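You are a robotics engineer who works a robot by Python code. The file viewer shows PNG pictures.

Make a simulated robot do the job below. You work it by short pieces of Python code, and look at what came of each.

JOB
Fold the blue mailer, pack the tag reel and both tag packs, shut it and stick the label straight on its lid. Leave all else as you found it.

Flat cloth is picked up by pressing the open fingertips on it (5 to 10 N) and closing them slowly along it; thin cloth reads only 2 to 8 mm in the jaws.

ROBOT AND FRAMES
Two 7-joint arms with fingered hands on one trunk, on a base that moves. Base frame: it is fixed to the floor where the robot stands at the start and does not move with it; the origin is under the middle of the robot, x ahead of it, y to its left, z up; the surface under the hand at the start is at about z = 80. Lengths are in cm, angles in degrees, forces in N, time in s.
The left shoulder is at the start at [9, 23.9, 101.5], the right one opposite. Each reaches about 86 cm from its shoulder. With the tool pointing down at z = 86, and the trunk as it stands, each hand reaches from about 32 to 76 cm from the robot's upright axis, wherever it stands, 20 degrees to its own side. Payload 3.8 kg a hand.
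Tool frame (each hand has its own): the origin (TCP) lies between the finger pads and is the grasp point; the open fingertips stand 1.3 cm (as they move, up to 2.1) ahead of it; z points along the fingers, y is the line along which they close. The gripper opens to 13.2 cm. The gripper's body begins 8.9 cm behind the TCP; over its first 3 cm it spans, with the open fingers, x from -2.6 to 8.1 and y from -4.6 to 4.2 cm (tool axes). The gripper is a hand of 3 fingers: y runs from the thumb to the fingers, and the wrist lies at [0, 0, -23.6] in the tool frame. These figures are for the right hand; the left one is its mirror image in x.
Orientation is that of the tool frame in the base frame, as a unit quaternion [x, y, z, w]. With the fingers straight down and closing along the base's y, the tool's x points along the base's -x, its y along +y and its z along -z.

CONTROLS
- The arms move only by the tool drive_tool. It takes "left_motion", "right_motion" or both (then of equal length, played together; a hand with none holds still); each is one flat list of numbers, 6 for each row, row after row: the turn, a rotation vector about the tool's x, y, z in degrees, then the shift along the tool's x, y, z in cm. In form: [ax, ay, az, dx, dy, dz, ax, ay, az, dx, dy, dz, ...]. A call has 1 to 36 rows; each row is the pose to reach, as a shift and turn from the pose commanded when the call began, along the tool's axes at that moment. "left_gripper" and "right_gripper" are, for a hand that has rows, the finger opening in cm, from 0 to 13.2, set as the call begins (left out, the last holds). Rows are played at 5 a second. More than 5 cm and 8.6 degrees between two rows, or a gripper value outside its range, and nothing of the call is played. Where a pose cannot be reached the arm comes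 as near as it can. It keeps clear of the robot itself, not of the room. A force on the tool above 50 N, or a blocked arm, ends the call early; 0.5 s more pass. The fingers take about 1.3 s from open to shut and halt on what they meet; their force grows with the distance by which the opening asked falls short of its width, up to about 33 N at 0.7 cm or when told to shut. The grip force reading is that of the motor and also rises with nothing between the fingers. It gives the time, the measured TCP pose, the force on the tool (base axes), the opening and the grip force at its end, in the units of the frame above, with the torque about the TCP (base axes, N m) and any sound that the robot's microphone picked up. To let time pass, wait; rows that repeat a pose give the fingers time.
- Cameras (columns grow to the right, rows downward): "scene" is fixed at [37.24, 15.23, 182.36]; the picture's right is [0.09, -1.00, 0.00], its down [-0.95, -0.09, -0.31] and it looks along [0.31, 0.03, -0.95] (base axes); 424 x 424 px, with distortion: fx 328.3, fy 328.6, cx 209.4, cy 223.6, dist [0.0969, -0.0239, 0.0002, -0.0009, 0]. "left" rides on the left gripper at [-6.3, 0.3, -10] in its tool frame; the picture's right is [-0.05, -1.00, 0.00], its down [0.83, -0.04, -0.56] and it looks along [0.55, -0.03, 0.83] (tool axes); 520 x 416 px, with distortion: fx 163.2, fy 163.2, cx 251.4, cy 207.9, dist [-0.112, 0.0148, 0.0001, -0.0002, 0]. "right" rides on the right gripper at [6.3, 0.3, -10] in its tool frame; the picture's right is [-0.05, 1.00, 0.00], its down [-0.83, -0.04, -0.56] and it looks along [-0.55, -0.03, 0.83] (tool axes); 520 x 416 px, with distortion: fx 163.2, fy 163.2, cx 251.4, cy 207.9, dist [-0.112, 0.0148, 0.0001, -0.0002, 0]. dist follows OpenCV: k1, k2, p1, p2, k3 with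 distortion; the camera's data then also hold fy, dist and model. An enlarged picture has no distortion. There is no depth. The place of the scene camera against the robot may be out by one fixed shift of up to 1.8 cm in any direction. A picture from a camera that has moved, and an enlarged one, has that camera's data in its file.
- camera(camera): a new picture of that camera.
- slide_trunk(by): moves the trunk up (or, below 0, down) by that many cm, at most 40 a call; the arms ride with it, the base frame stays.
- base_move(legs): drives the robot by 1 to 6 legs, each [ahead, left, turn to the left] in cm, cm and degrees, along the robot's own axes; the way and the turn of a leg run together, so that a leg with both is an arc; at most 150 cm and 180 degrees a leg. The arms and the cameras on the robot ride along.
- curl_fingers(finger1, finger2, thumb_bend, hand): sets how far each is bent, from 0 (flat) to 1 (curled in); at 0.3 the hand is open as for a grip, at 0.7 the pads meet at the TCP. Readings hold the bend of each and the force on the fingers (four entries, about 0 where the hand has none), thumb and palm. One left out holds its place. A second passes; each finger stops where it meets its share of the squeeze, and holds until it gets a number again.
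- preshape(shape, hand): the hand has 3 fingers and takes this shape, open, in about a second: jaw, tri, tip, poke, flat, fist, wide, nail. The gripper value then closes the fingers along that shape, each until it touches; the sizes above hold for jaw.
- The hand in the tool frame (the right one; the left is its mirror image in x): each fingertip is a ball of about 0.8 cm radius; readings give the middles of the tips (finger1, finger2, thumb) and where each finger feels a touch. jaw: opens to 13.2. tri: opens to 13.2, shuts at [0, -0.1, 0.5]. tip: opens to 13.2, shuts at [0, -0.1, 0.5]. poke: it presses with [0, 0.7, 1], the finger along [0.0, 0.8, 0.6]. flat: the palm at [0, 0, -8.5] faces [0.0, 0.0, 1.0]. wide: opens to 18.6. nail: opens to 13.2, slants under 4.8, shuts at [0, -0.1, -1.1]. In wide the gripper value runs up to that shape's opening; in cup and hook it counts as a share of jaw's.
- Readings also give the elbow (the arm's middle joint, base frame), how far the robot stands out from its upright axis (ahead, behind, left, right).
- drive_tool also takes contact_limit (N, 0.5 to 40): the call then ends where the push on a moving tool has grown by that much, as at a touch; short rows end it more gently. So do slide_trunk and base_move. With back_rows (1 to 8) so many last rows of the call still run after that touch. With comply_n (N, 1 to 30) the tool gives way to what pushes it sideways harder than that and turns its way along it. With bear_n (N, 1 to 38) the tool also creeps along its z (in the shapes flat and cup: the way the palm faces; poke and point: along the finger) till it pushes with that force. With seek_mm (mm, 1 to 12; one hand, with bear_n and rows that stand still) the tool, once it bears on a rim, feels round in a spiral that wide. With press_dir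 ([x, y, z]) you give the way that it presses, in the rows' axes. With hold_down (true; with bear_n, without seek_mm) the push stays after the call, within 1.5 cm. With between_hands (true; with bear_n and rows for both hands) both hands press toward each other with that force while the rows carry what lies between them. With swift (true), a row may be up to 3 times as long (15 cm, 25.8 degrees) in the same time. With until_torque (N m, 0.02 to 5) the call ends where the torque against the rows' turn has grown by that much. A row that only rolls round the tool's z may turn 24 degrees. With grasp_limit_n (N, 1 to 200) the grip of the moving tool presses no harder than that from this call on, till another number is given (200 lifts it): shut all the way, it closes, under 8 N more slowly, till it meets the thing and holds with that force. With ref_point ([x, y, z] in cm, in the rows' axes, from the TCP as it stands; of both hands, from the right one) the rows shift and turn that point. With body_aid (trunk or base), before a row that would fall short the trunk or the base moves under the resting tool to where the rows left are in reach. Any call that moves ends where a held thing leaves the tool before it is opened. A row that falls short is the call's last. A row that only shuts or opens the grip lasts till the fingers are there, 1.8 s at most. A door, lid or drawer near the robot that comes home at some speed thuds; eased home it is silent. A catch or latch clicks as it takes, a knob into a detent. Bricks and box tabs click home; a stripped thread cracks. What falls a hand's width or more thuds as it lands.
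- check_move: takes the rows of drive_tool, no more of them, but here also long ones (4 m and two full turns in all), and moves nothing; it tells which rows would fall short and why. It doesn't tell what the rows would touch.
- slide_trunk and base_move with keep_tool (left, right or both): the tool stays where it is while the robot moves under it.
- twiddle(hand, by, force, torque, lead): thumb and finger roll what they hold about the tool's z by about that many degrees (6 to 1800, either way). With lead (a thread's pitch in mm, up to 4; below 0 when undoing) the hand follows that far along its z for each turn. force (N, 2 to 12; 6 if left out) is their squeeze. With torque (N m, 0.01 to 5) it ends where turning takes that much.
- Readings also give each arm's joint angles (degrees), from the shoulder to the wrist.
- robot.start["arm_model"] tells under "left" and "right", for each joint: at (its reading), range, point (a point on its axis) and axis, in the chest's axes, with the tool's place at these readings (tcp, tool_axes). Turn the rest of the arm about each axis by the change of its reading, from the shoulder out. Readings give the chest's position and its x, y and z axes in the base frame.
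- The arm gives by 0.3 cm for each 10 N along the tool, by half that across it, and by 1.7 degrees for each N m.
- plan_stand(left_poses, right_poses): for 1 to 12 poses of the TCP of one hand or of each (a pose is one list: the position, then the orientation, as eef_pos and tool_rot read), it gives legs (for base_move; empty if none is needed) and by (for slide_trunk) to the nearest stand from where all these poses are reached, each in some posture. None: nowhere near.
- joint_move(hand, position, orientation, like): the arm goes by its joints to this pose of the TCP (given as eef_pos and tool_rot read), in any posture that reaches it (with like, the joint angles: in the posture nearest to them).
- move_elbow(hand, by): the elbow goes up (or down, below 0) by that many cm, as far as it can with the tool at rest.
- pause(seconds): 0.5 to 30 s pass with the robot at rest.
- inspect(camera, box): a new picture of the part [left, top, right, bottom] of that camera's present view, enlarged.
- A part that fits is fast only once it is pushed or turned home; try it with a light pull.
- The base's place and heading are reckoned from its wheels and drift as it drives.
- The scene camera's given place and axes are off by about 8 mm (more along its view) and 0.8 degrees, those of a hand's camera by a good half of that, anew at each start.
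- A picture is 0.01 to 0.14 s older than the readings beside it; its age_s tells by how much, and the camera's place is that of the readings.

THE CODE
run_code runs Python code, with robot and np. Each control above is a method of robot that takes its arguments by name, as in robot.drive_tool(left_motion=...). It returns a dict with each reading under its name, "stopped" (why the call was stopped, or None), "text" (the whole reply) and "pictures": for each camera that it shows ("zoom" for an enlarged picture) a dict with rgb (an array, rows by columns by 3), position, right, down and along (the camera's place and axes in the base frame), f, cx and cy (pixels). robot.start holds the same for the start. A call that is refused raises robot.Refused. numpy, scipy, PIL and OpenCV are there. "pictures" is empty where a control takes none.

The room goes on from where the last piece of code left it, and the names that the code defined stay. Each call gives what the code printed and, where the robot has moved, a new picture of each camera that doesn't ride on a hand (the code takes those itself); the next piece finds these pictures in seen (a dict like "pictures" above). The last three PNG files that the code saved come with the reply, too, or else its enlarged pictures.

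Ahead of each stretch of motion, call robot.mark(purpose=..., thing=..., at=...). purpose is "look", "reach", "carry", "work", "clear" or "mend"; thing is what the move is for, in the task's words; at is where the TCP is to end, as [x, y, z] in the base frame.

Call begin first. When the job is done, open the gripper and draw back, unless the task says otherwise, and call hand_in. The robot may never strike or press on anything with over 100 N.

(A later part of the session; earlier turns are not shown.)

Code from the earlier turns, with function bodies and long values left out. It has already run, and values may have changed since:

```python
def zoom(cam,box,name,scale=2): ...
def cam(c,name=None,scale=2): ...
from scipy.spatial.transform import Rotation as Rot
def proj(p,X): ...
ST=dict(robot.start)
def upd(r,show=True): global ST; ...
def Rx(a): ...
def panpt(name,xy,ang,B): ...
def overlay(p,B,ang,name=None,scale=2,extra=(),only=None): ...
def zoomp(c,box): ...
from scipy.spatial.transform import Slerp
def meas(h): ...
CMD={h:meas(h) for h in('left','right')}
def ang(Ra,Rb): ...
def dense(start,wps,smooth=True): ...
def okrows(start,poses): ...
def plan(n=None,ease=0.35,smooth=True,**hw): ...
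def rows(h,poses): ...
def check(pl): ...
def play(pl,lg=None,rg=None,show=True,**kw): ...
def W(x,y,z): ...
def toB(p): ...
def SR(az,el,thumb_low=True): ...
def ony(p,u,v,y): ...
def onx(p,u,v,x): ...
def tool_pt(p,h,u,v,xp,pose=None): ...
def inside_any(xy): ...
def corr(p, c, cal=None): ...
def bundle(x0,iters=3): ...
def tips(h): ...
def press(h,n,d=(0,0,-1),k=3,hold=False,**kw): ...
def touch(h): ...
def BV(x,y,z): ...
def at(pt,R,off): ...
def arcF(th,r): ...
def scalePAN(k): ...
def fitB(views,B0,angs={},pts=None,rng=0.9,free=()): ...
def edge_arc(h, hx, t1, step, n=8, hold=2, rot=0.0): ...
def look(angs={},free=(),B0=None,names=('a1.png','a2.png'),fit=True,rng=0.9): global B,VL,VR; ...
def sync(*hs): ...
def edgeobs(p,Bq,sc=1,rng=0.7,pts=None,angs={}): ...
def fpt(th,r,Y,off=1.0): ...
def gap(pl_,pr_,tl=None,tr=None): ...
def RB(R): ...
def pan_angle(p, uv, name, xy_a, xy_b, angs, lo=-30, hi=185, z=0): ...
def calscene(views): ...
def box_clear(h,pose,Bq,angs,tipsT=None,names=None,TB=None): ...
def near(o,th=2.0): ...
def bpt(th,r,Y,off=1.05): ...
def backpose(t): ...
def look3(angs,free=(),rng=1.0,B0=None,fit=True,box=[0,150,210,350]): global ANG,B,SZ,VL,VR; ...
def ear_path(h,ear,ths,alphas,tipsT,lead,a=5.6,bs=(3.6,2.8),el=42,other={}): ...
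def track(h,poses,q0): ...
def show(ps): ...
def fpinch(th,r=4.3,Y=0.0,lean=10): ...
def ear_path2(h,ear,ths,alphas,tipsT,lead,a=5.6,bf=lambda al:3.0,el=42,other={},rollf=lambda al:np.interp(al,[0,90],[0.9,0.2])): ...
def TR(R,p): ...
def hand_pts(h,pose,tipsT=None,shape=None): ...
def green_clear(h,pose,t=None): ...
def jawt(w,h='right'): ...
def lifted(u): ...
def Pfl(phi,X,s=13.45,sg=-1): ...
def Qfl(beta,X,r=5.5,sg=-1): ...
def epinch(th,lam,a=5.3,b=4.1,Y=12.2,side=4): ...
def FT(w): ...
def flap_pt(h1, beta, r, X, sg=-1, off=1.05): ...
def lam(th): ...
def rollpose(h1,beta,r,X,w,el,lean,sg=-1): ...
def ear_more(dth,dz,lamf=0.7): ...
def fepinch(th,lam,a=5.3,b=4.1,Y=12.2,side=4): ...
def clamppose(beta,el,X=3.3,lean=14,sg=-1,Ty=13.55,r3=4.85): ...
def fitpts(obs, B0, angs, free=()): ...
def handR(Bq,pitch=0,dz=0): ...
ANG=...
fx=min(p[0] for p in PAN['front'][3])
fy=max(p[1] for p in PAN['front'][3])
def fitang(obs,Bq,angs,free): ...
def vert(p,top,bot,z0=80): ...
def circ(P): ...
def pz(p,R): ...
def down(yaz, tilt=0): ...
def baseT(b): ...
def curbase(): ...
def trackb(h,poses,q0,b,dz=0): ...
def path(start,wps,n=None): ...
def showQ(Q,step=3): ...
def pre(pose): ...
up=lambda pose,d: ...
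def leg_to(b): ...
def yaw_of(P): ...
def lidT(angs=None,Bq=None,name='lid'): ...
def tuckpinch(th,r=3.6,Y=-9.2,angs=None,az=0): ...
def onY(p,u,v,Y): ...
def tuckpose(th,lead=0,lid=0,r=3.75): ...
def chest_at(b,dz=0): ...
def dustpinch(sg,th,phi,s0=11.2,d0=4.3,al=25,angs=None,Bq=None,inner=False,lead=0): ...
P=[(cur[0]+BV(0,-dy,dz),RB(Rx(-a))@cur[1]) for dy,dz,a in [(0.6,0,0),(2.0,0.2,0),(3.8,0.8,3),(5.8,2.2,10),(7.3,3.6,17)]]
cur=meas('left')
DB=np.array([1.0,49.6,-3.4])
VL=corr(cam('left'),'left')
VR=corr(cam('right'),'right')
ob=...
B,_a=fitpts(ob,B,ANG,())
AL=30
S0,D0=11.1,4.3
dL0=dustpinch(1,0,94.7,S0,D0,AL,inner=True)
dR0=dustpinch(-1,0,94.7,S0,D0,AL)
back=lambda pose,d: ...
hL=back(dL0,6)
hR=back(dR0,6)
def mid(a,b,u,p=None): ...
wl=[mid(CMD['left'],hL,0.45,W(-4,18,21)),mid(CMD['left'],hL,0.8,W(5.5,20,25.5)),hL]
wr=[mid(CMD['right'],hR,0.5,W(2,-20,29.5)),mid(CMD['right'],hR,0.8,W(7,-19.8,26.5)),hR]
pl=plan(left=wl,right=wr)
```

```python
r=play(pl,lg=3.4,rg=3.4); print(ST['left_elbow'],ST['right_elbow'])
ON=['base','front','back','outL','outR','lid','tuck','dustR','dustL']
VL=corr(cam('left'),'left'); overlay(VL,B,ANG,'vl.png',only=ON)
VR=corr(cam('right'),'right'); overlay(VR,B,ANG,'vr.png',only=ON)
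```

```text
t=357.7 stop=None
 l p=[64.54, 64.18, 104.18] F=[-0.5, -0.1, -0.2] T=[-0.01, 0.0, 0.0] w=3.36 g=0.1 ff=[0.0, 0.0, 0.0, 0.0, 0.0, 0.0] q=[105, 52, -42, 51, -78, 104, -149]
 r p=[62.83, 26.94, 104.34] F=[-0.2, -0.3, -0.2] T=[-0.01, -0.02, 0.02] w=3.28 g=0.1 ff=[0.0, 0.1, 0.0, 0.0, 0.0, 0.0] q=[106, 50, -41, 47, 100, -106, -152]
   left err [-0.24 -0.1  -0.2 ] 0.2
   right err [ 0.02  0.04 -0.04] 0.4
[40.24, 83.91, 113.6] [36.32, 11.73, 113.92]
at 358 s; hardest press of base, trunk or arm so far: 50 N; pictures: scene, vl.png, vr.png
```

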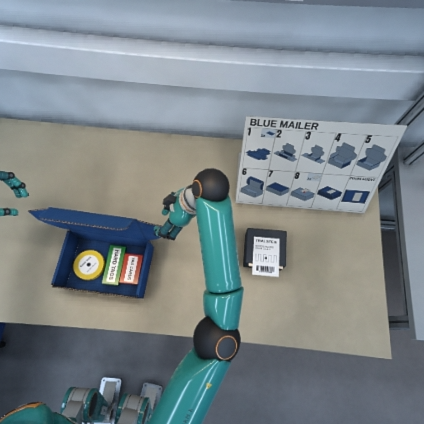

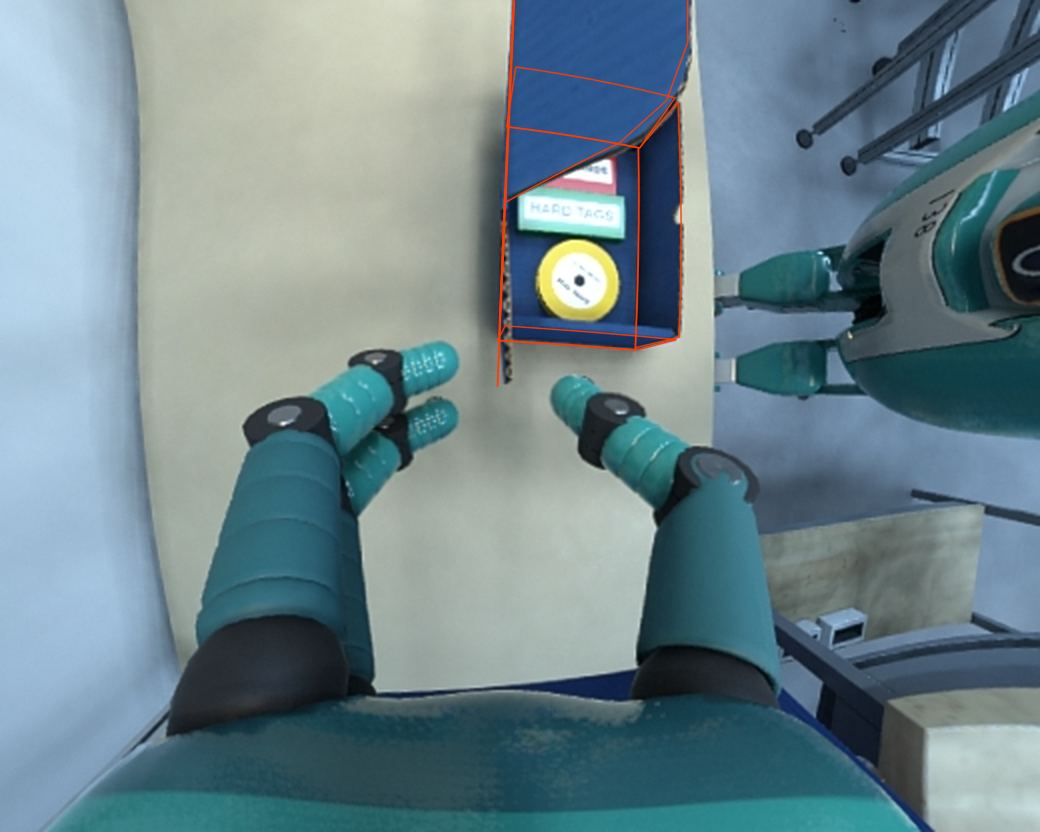

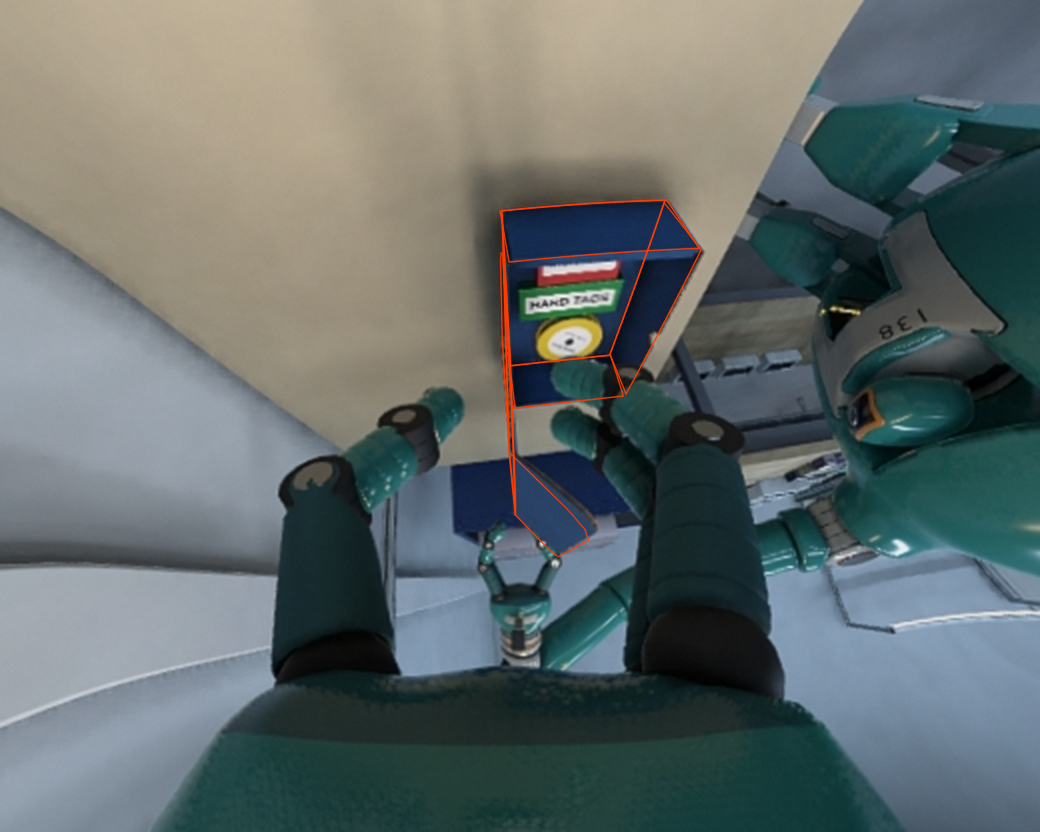

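```python
ZL=corr(zoom('left',[200,85,360,213],'z1.png'),'left'); ZR=corr(zoom('right',[200,140,330,290],'z2.png'),'right')
overlay(ZL,B,ANG,'z1.png',only=['dustL','tuck','front']); 
print(proj(ZL,[panpt('dustL',(27.81,17.67),ANG,B),panpt('dustL',(30.17,11.19),ANG,B)])*2, proj(ZR,[panpt('dustR',(27.81,-17.67),ANG,B),panpt('dustR',(30.17,-11.19),ANG,B),panpt('dustR',(22.14,-17.67),ANG,B)])*2)
```

```text
[[307.77 706.03]
 [327.49 219.54]] [[437.07 166.95]
 [454.15 435.93]
 [432.39 -50.75]]
at 358 s; hardest press of base, trunk or arm so far: 50 N; pictures: z2.png, z1.png
```

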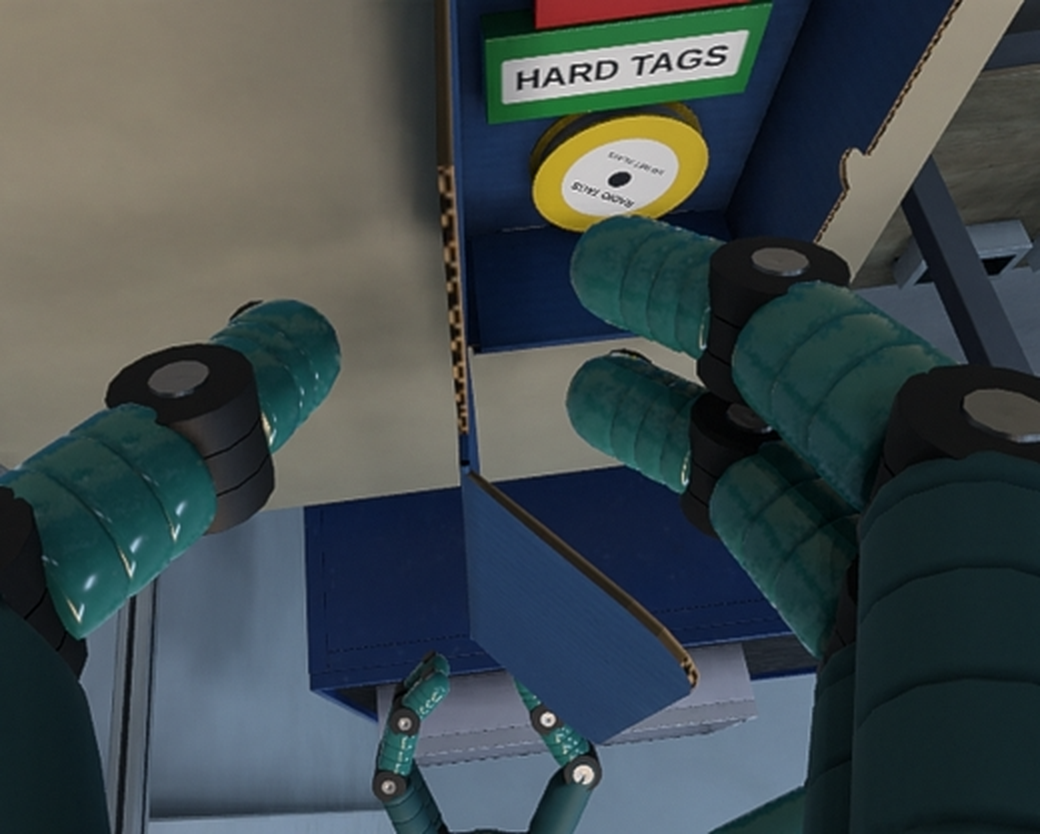

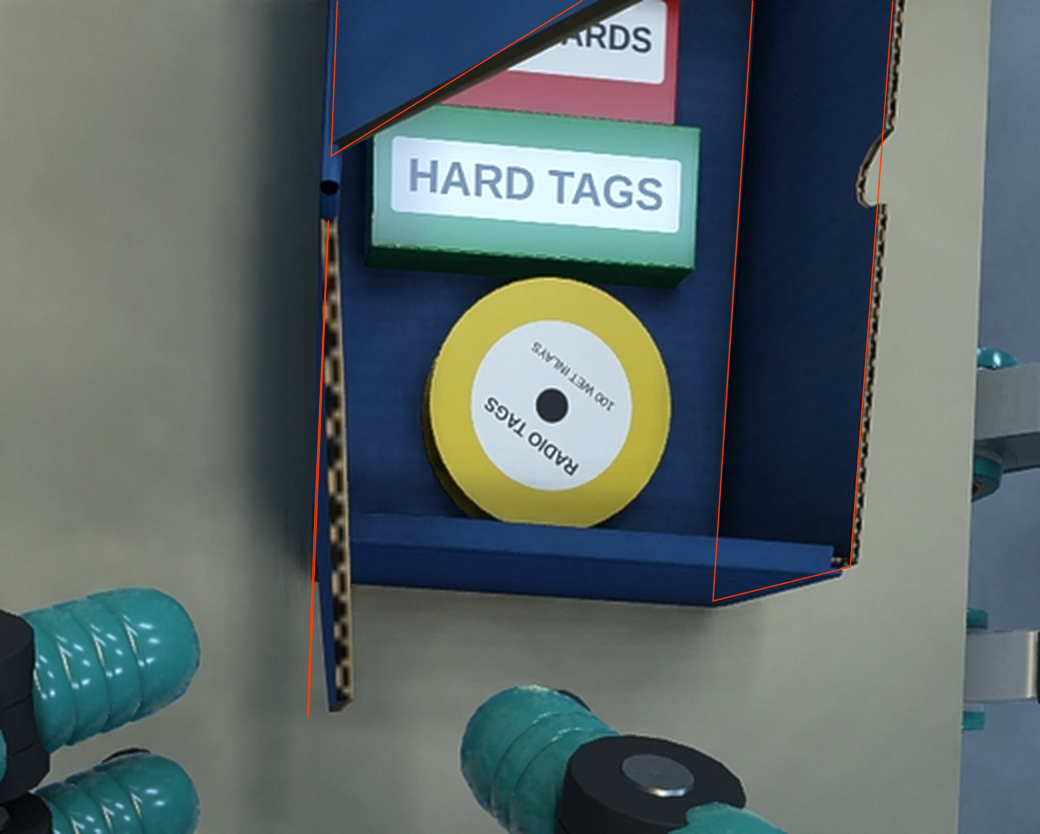

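```python
sync()
dL0=dustpinch(1,4,94.7,S0,D0,AL,inner=True); dR0=dustpinch(-1,1,94.5,S0,D0,AL)
pl=plan(n=4,ease=0.7,left=[dL0],right=[dR0])
r=play(pl,lg=2.0,rg=2.0,grasp_limit_n=200)
r=play({'left':[dL0]*3,'right':[dR0]*3},lg=0,rg=0)
print(tips('left'),tips('right'))
VL=corr(cam('left'),'left'); overlay(VL,B,ANG,'vl.png',only=ON)
VR=corr(cam('right'),'right'); overlay(VR,B,ANG,'vr.png',only=ON)
```

```text
t=358.9 stop=None
 l p=[63.81, 61.26, 99.32] F=[-0.9, 0.5, 0.8] T=[-0.02, 0.01, 0.01] w=2.01 g=0.0 ff=[0.1, 0.1, 0.0, 0.0, 0.0, 0.0] q=[97, 52, -42, 63, -79, 96, -140]
 r p=[62.41, 29.84, 99.26] F=[-0.1, 0.6, -0.2] T=[0.01, 0.02, -0.01] w=1.89 g=0.0 ff=[0.1, 0.0, 0.1, 0.0, 0.0, 0.1] q=[98, 50, -40, 58, 100, -100, -146]
   left err [-0.08 -0.06  0.09] 0.1
   right err [-0.02 -0.08  0.04] 0.2
t=360.9 stop=None
 l p=[63.82, 61.25, 99.33] F=[-0.4, -0.9, 1.5] T=[-0.05, -0.02, 0.03] w=0.0 g=33.3 ff=[15.4, 14.4, 0.0, 0.0, 29.9, 0.1] q=[97, 52, -42, 63, -78, 96, -140]
 r p=[62.41, 29.87, 99.23] F=[0.1, 1.7, 0.6] T=[0.01, 0.03, 0.03] w=0.0 g=33.5 ff=[16.0, 15.7, 0.0, 0.1, 31.6, 0.0] q=[98, 50, -40, 58, 100, -100, -146]
  >left_touch: [[-1.12, 0.16, 0.55], [1.22, 0.15, 0.44], [0.06, -0.08, 0.19]]
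  >right_touch: [[1.16, 0.21, 0.56], [-1.16, 0.27, 0.45], [-0.02, -0.1, 0.33]]
   left err [-0.07 -0.07  0.1 ] 0.1
   right err [-0.02 -0.05  0.01] 0.2
[[ 9.88 14.33 19.22]
 [ 9.64 16.54 18.06]
 [ 8.33 15.37 18.84]] [[  8.48 -16.49  18.03]
 [  8.69 -14.48  19.18]
 [ 10.01 -15.63  18.65]]
at 361 s; hardest press of base, trunk or arm so far: 50 N; pictures: scene, vl.png, vr.png
```

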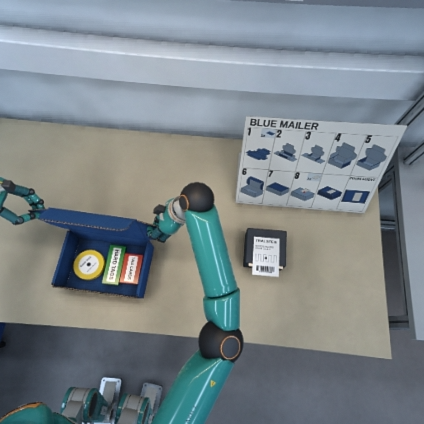

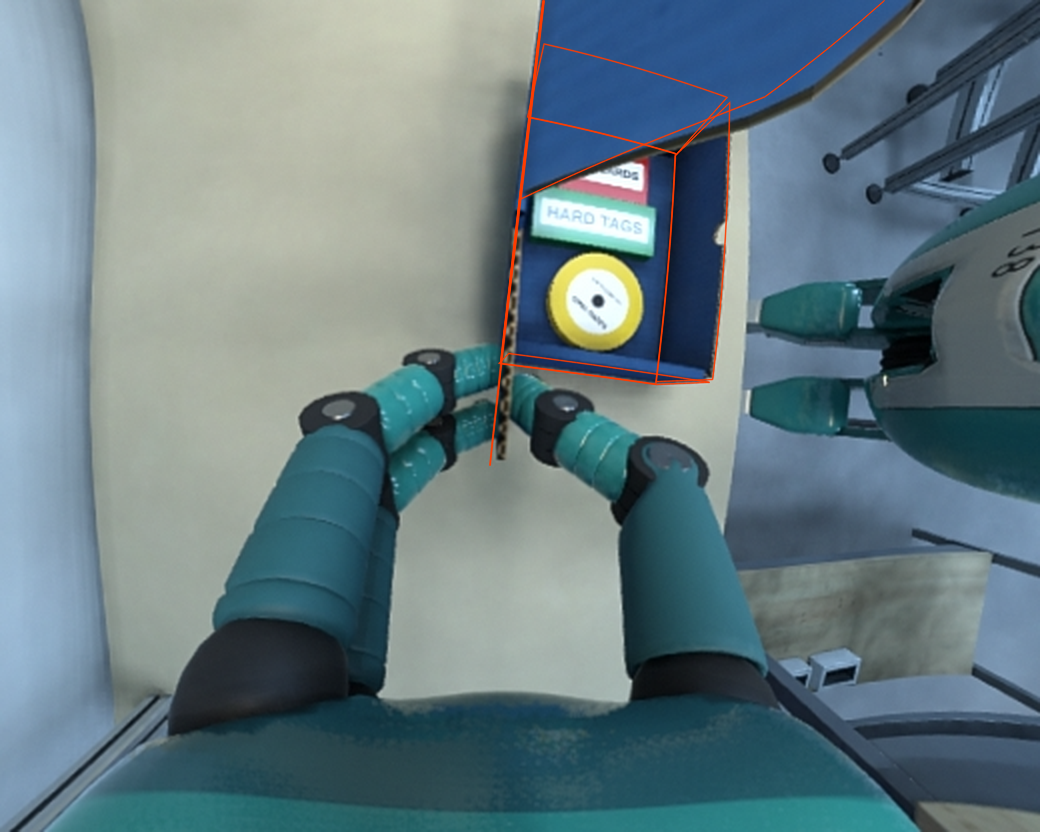

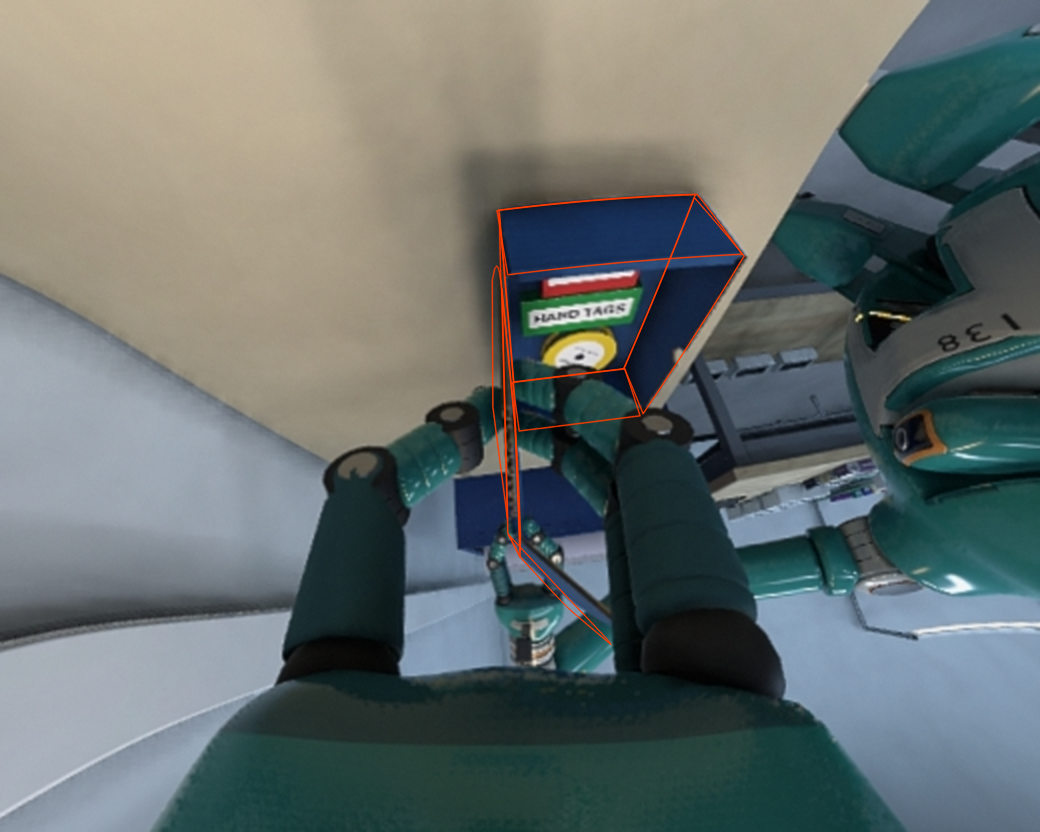

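```python
def both(th,phi,lead=0,thL=None):
    return dustpinch(1,th if thL is None else thL,phi,S0,D0,AL,inner=True,lead=lead),dustpinch(-1,th,phi,S0,D0,AL,lead=lead)
rowsq=[(5,94.4,1,8),(11,94,2.5,13.5),(17.5,93.6,3.5,19.5),(24.5,93.2,4,26),(32,92.8,4,33),(39.5,92.4,4,40),(47,92,4,47)]
PP=[both(*x) for x in rowsq]; pl={'left':[p[0] for p in PP],'right':[p[1] for p in PP]}
print(okrows(CMD['left'],pl['left']),okrows(CMD['right'],pl['right'])); check(pl)
robot.mark(purpose='work',thing='dust flaps of the blue mailer',at=[float(v) for v in both(92,85)[1][0]])
r=play(pl); print(ST['left_fingertips'],ST['right_fingertips'],ST['left_elbow'],ST['right_elbow'])
ANG.update(dustL=47,dustR=47,lid=2.7,tuck=45)
VL=corr(cam('left'),'left'); overlay(VL,B,ANG,'vl.png',only=ON)
VR=corr(cam('right'),'right'); overlay(VR,B,ANG,'vr.png',only=ON)
```

```text
True True
check: 7 rows; every row is in reach
left fingertips at the last pose, as now bent (base frame): [[61.9, 59.7, 99.6], [60.2, 61.1, 98.6], [60.1, 59.4, 99.3]]
right fingertips at the last pose, as now bent (base frame): [[57.6, 31.7, 98.4], [59.4, 32.9, 99.5], [59.2, 31.1, 99.1]]
t=362.8 stop=None
 l p=[60.59, 60.05, 99.46] F=[0.4, 3.1, -0.6] T=[0.04, 0.0, -0.1] w=0.0 g=33.2 ff=[14.9, 16.6, 0.0, 0.0, 30.0, 0.0] q=[93, 64, -45, 102, -97, 82, -71]
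 r p=[58.96, 31.48, 99.31] F=[-0.1, -2.1, 1.3] T=[0.05, 0.03, 0.05] w=0.0 g=32.7 ff=[15.9, 15.9, 0.0, 0.0, 33.5, 0.0] q=[91, 64, -43, 101, 83, -82, -72]
  >left_touch: [[-1.12, 0.08, 0.4], [1.27, 0.47, 0.41], [-0.11, -0.08, 0.38]]
  >right_touch: [[1.12, 0.1, 0.51], [-1.26, 0.18, 0.56], [-0.03, -0.17, 0.26]]
   left err [ 0.32 -0.02  0.11] 0.3
   right err [ 0.19 -0.09 -0.04] 0.5
[[-1.21, 0.62, 0.37], [1.19, 0.91, 0.55], [-0.01, -0.57, 0.33]] [[1.22, 0.52, 0.56], [-1.18, 0.66, 0.51], [0.0, -0.72, 0.32]] [36.49, 91.28, 110.52] [31.0, 3.51, 109.99]
at 363 s; hardest press of base, trunk or arm so far: 50 N; pictures: scene, vl.png, vr.png
```

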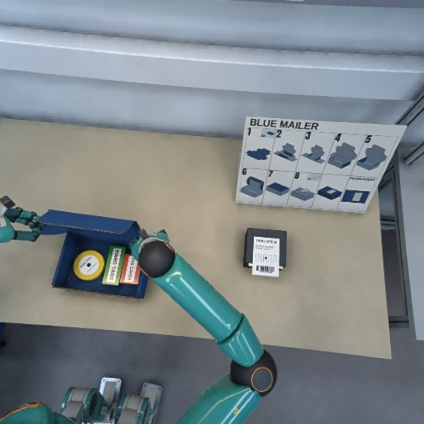

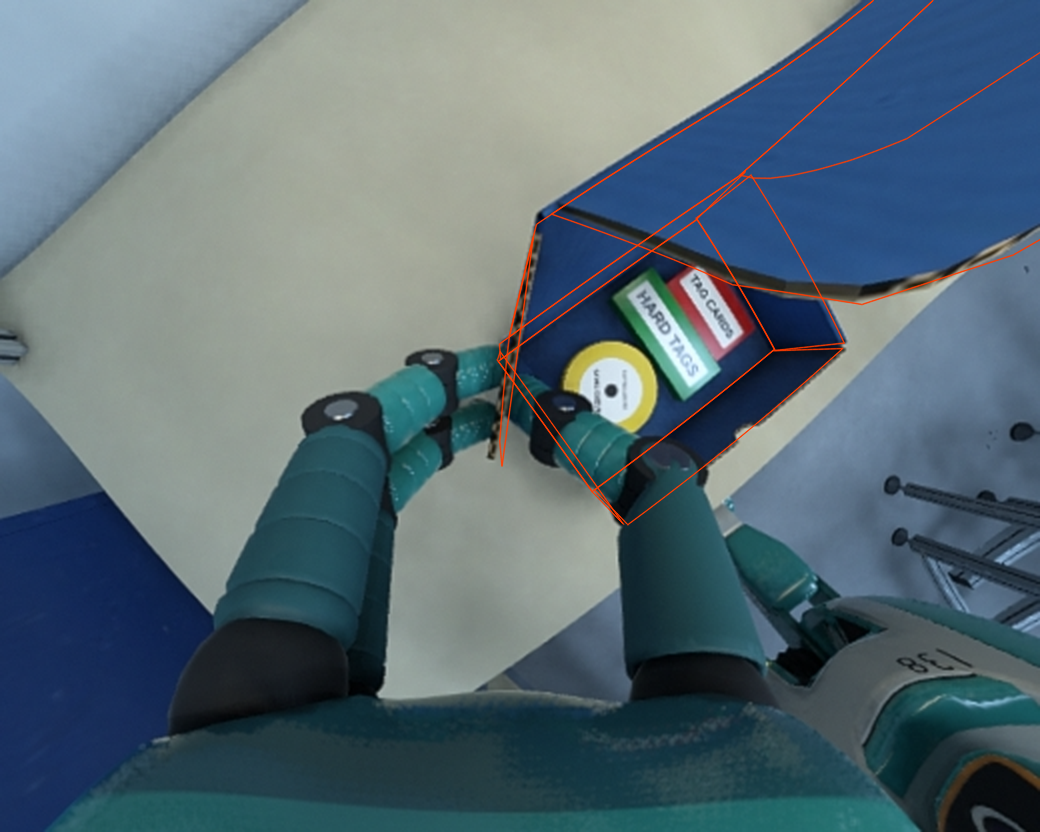

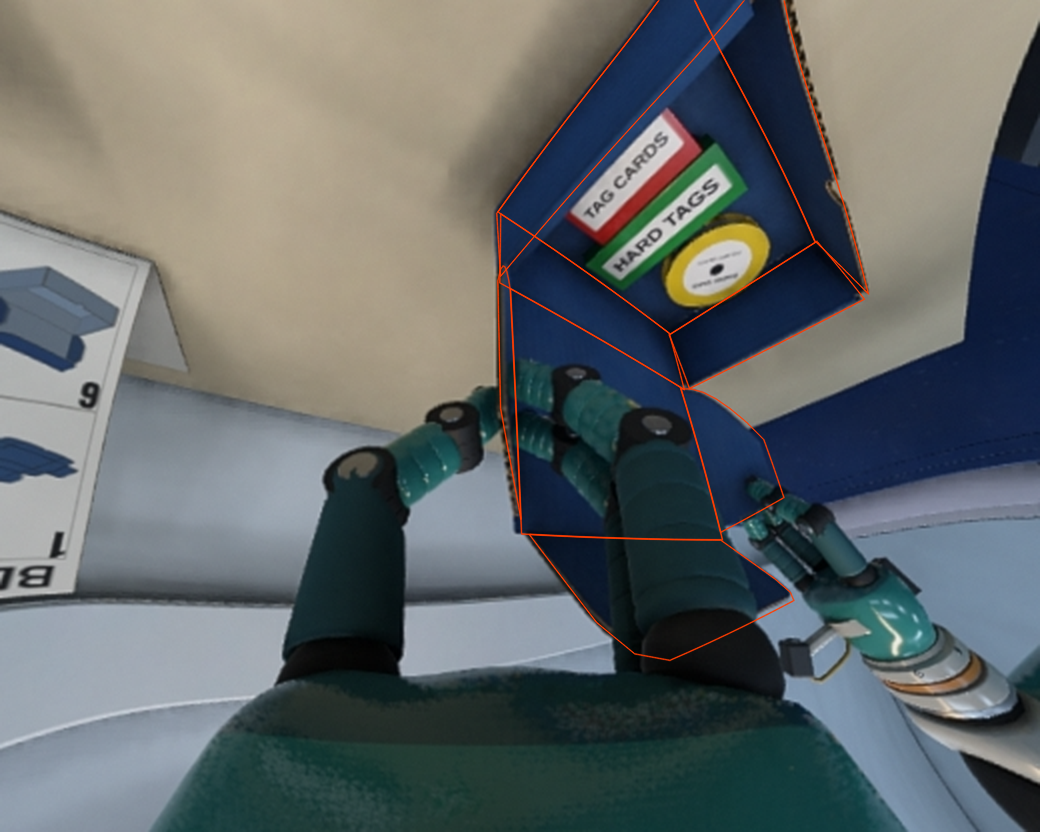

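```python
rowsq=[(54.5,91.4,4.5),(62,90.6,5),(69.5,89.5,5),(77,88,5),(84,86,5),(89.5,83,5),(92.5,79,5)]
PP=[both(*x) for x in rowsq]; pl={'left':[p[0] for p in PP],'right':[p[1] for p in PP]}
print(okrows(CMD['left'],pl['left']),okrows(CMD['right'],pl['right'])); check(pl)
for (t,p,_),(a,b) in zip(rowsq,PP):
    A_=dict(ANG,dustL=t,dustR=t,lid=94.7-p); print(t,near(box_clear('left',a,B,A_,names=['tuck','lid','outL']),2),near(box_clear('right',b,B,A_,names=['tuck','lid','outR']),2),gap(a,b))
showQ(trackb('left',pl['left'],ST['left_joint angles'],curbase()),3);showQ(trackb('right',pl['right'],ST['right_joint angles'],curbase()),3)
```

```text
True True
check: 7 rows; every row is in reach
left fingertips at the last pose, as now bent (base frame): [[57.7, 57.6, 98.8], [55.9, 57.8, 97.1], [56.8, 56.3, 98.1]]
right fingertips at the last pose, as now bent (base frame): [[54.8, 35.8, 97.1], [56.6, 35.5, 98.6], [55.3, 34.4, 98.0]]
54.5 {} {} (20.1, 32, 20)
62 {} {} (18.2, 32, 20)
69.5 {} {} (16.3, 32, 20)
77 {} {} (14.5, 32, 20)
84 {} {'tuck': (1.8, 22)} (11.7, 44, 44)
89.5 {} {'tuck': (1.5, 22)} (8.6, 44, 44)
92.5 {} {'tuck': (1.4, 22)} (6.9, 44, 44)
0 [  93   63  -46  106 -102   83  -58] 0.02 [ 37.  91. 111.]
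3 [  96   58  -50  114 -116   94  -26] 0.02 [ 39.  88. 111.]
6 [  97   52  -55  122 -129  104   -2] 0.01 [ 40.  85. 109.]
0 [ 92  64 -44 106  78 -84 -61] 0.02 [ 31.   4. 110.]
3 [ 95  58 -48 114  65 -94 -28] 0.02 [ 33.   6. 110.]
6 [  95   53  -53  122   50 -103   -4] 0.01 [ 35.   9. 109.]
at 363 s; hardest press of base, trunk or arm so far: 50 N; pictures: scene
```

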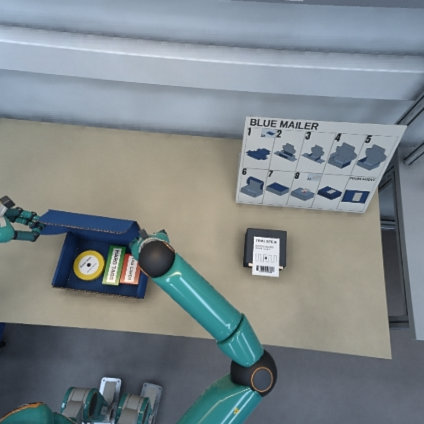

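```python
rowsq=[(54.5,91.4,4.5),(62,90.6,4.5),(69.5,89.5,4.5),(77,88,4),(84,86,3.5),(89.5,83,3),(92.5,79,2.5)]
PP=[both(*x) for x in rowsq]; pl={'left':[p[0] for p in PP],'right':[p[1] for p in PP]}
r=play(pl); print(ST['left_fingertips'],ST['right_fingertips'],ST['left_elbow'],ST['right_elbow'])
ANG.update(dustL=92.5,dustR=92.5,lid=15.7)
VL=corr(cam('left'),'left'); overlay(VL,B,ANG,'vl.png',only=ON)
VR=corr(cam('right'),'right'); overlay(VR,B,ANG,'vr.png',only=ON)
```

```text
t=364.6 stop=None
 l p=[56.42, 56.95, 98.42] F=[0.0, 2.5, 1.3] T=[0.03, 0.06, 0.05] w=0.0 g=33.0 ff=[15.7, 16.3, 0.0, 0.1, 29.8, 0.1] q=[97, 54, -55, 122, -128, 101, -4]
 r p=[55.22, 34.9, 98.41] F=[-0.1, -1.8, 1.3] T=[-0.03, 0.0, -0.02] w=0.0 g=33.5 ff=[16.1, 15.8, 0.0, 0.0, 34.0, 0.1] q=[95, 55, -53, 123, 51, -101, -6]
  >left_touch: [[-1.02, 0.08, 0.43], [1.22, 0.3, 0.43], [-0.12, -0.11, 0.34]]
  >right_touch: [[1.06, 0.07, 0.52], [-1.19, 0.2, 0.56], [-0.03, -0.16, 0.32]]
   left err [ 0.03 -0.04  0.25] 0.2
   right err [-0.01 -0.14  0.24] 0.6
[[-1.22, 0.58, 0.51], [1.25, 0.79, 0.52], [-0.01, -0.57, 0.33]] [[1.22, 0.52, 0.56], [-1.18, 0.66, 0.51], [0.0, -0.72, 0.32]] [39.38, 86.06, 109.78] [34.31, 8.08, 109.16]
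at 365 s; hardest press of base, trunk or arm so far: 50 N; pictures: scene, vl.png, vr.png
```

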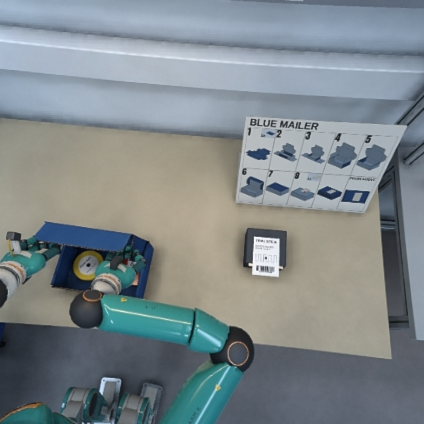

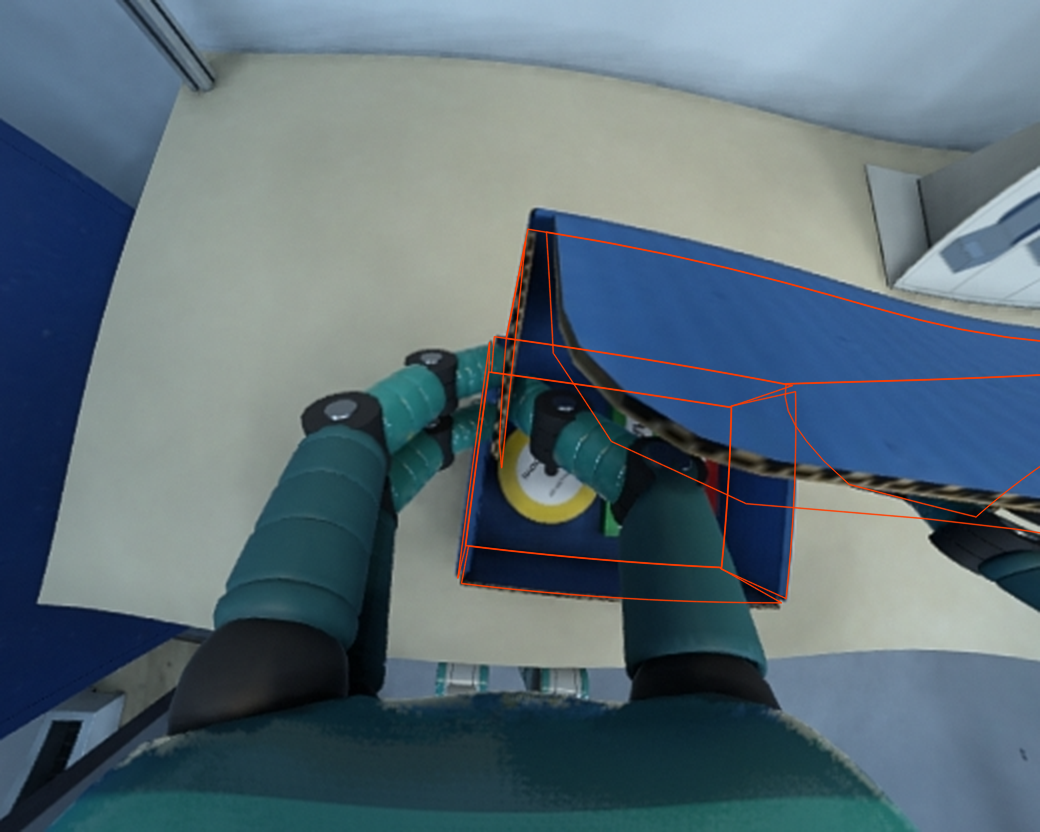

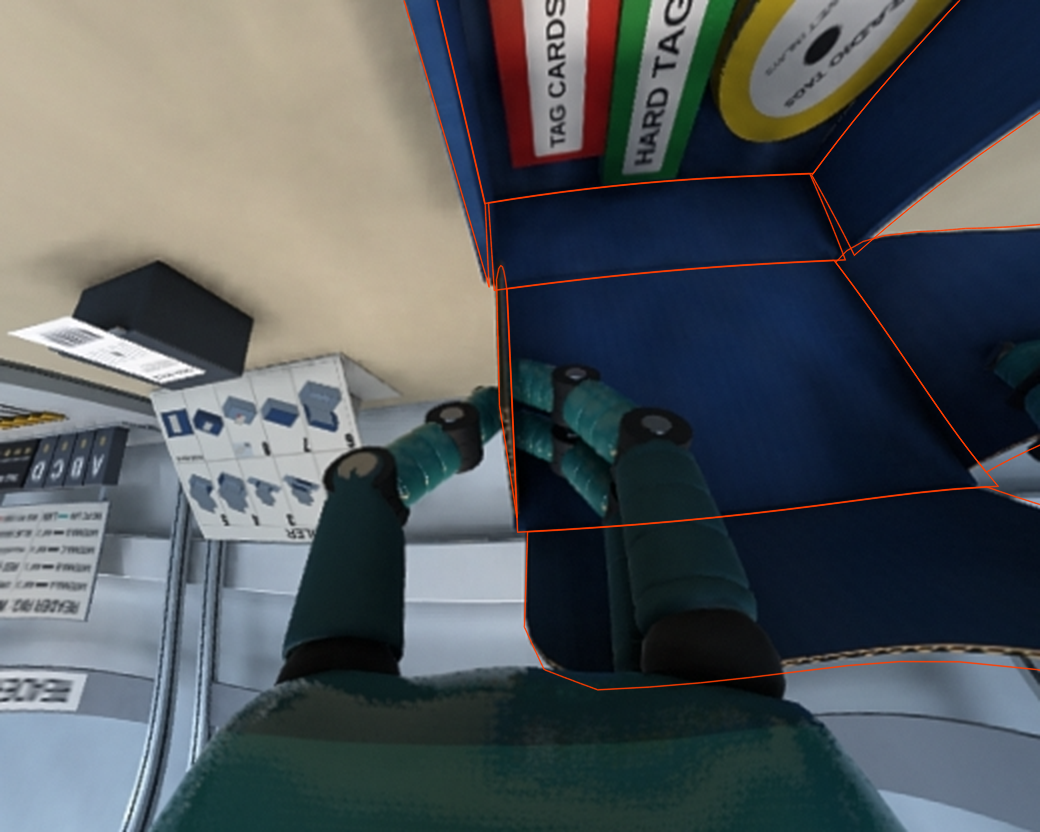

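```python
rowsq=[(93,75,2),(93,70,2),(93,65,2),(92.5,60,1.5),(92,55,1)]
PP=[both(*x) for x in rowsq]; pl={'left':[p[0] for p in PP],'right':[p[1] for p in PP]}
for ph in (50,45,40,35):
    ex=[both(91,p,0) for p in np.arange(50,ph-1,-5)]
    print(ph,robot.check_move(left_motion=rows('left',pl['left']+[e[0] for e in ex]),right_motion=rows('right',pl['right']+[e[1] for e in ex]))['text'][:330].split('\n')[0])
robot.mark(purpose='work',thing='lid of the blue mailer',at=[float(v) for v in PP[-1][1][0]])
r=play(pl); print(ST['left_fingertips'],ST['right_fingertips'],ST['left_elbow'],ST['right_elbow'])
ANG.update(dustL=92,dustR=92,lid=94.7-55)
VL=corr(cam('left'),'left'); overlay(VL,B,ANG,'vl.png',only=ON)
VR=corr(cam('right'),'right'); overlay(VR,B,ANG,'vr.png',only=ON)
SZ=corr(zoom('scene',[30,190,170,330],'z1.png'),'scene')
```

```text
50 every row is in reach
45 every row is in reach
40 every row is in reach
35 every row is in reach
t=366.1 stop=None
 l p=[52.68, 57.25, 94.64] F=[1.3, 2.8, 0.1] T=[0.0, -0.05, 0.07] w=0.0 g=33.0 ff=[17.2, 15.3, 0.1, 0.0, 29.9, 0.0] q=[99, 55, -82, 140, -163, 104, 18]
 r p=[51.57, 35.19, 94.67] F=[-1.6, -2.9, 4.6] T=[0.04, 0.0, 0.01] w=0.0 g=33.3 ff=[17.0, 15.3, 0.0, 0.1, 34.9, 0.0] q=[88, 55, -71, 141, 12, -105, 8]
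  >left_touch: [[-1.1, 0.1, 0.43], [1.18, 0.27, 0.42], [-0.01, -0.11, 0.37]]
  >right_touch: [[1.15, 0.16, 0.52], [-1.2, 0.02, 0.56], [-0.02, -0.14, 0.25]]
   left err [-0.05  0.03  0.07] 0.4
   right err [-0.   0.   0.1] 0.6
[[-1.22, 0.58, 0.51], [1.25, 0.79, 0.52], [-0.01, -0.57, 0.33]] [[1.22, 0.52, 0.56], [-1.19, 0.57, 0.53], [0.0, -0.72, 0.32]] [39.24, 86.44, 109.12] [32.99, 7.36, 104.54]
at 366 s; hardest press of base, trunk or arm so far: 50 N; pictures: scene, vl.png, vr.png, z1.png
```

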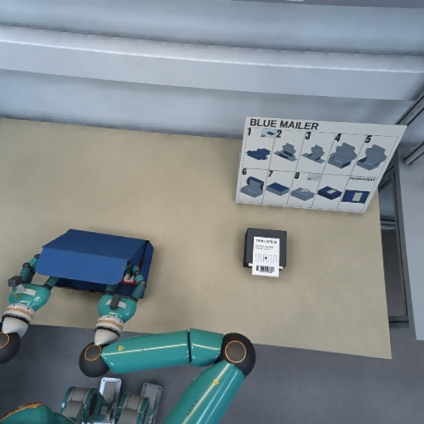

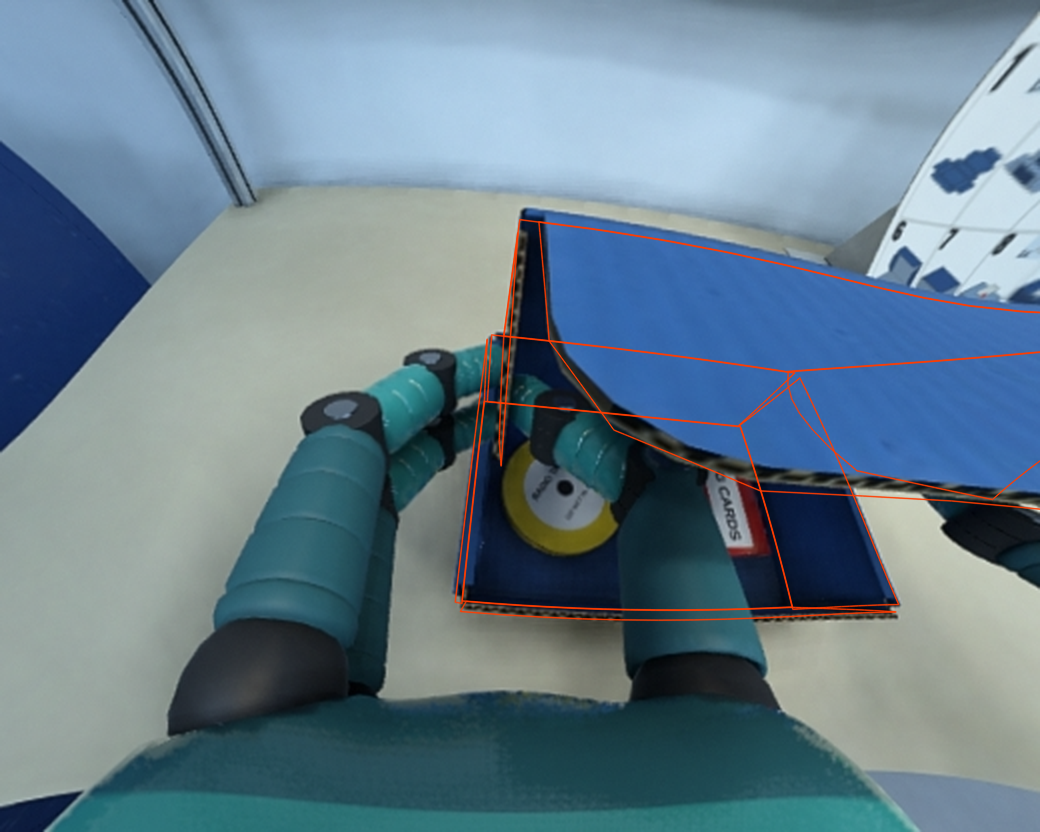

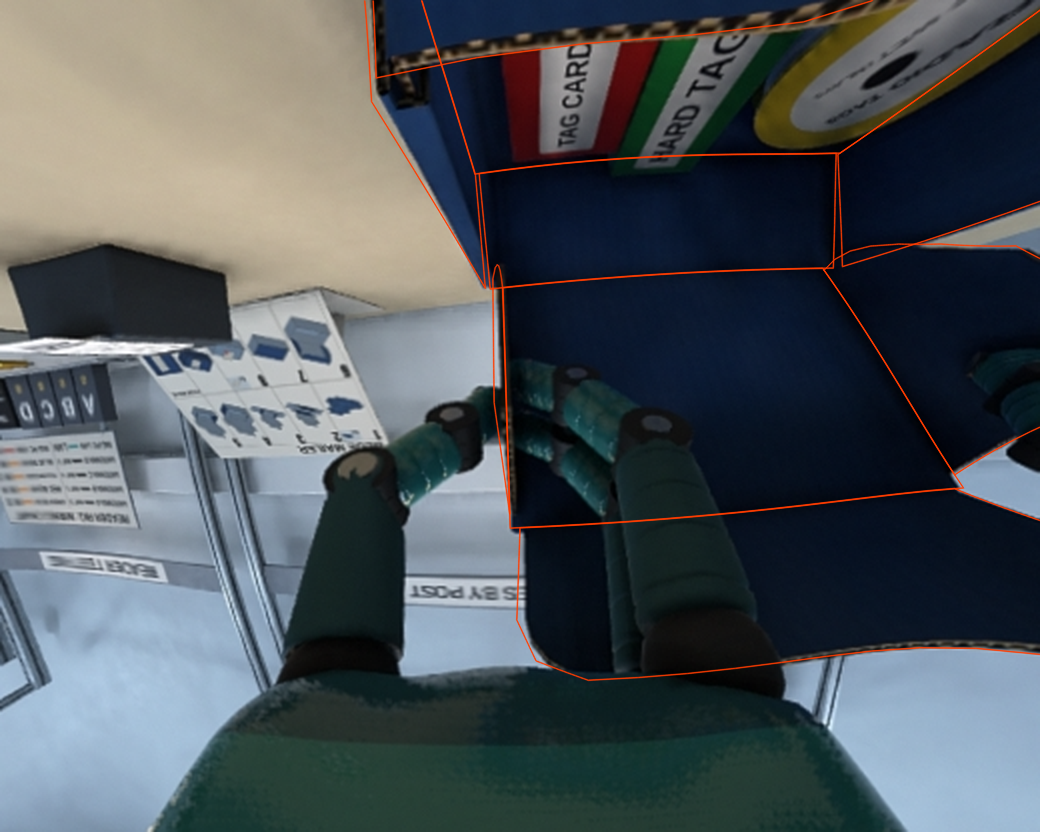

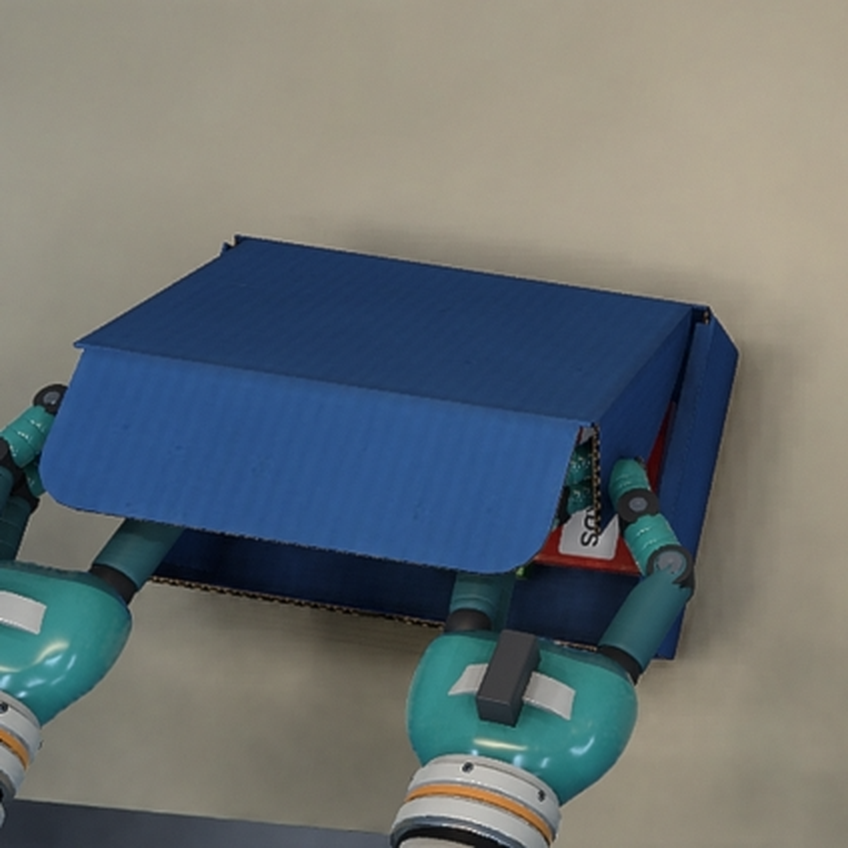

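```python
rowsq=[(91.5,51,0.5),(91,47.5,0)]
PP=[both(*x) for x in rowsq]; pl={'left':[p[0] for p in PP],'right':[p[1] for p in PP]}
A_=dict(ANG,dustL=91,dustR=91,lid=94.7-47.5)
print(near(box_clear('right',PP[-1][1],B,A_,names=['tuck','front','outR']),3),near(box_clear('left',PP[-1][0],B,A_,names=['tuck','front','outL']),3))
r=play(pl); print(ST['left_elbow'],ST['right_elbow']); ANG=A_
VL=corr(cam('left'),'left'); overlay(VL,B,ANG,'vl.png',only=ON)
VR=corr(cam('right'),'right'); overlay(VR,B,ANG,'vr.png',only=ON)
SZ=corr(zoom('scene',[30,190,170,330],'z1.png'),'scene')
```

```text
{'tuck': (1.7, 22)} {'tuck': (2.6, 36)}
t=366.9 stop=None
 l p=[51.95, 57.4, 93.36] F=[1.2, 0.7, 1.0] T=[0.05, 0.0, 0.03] w=0.0 g=33.0 ff=[15.7, 15.9, 0.0, 0.1, 30.2, 0.1] q=[130, 42, -125, 140, -163, 102, 54]
 r p=[50.82, 35.31, 93.55] F=[0.2, -2.3, 3.1] T=[0.05, -0.01, -0.06] w=0.0 g=32.8 ff=[16.9, 15.1, 0.1, 0.1, 34.6, 0.0] q=[85, 54, -79, 141, -4, -106, 9]
  >left_touch: [[-1.04, 0.1, 0.49], [1.23, 0.23, 0.42], [0.03, -0.1, 0.34]]
  >right_touch: [[1.18, 0.14, 0.52], [-1.13, 0.11, 0.39], [0.07, -0.16, 0.26]]
   left err [0.01 0.05 0.19] 0.2
   right err [0.06 0.16 0.38] 0.8
[40.8, 76.4, 121.48] [32.56, 7.12, 102.65]
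at 367 s; hardest press of base, trunk or arm so far: 50 N; pictures: scene, vl.png, vr.png, z1.png
```

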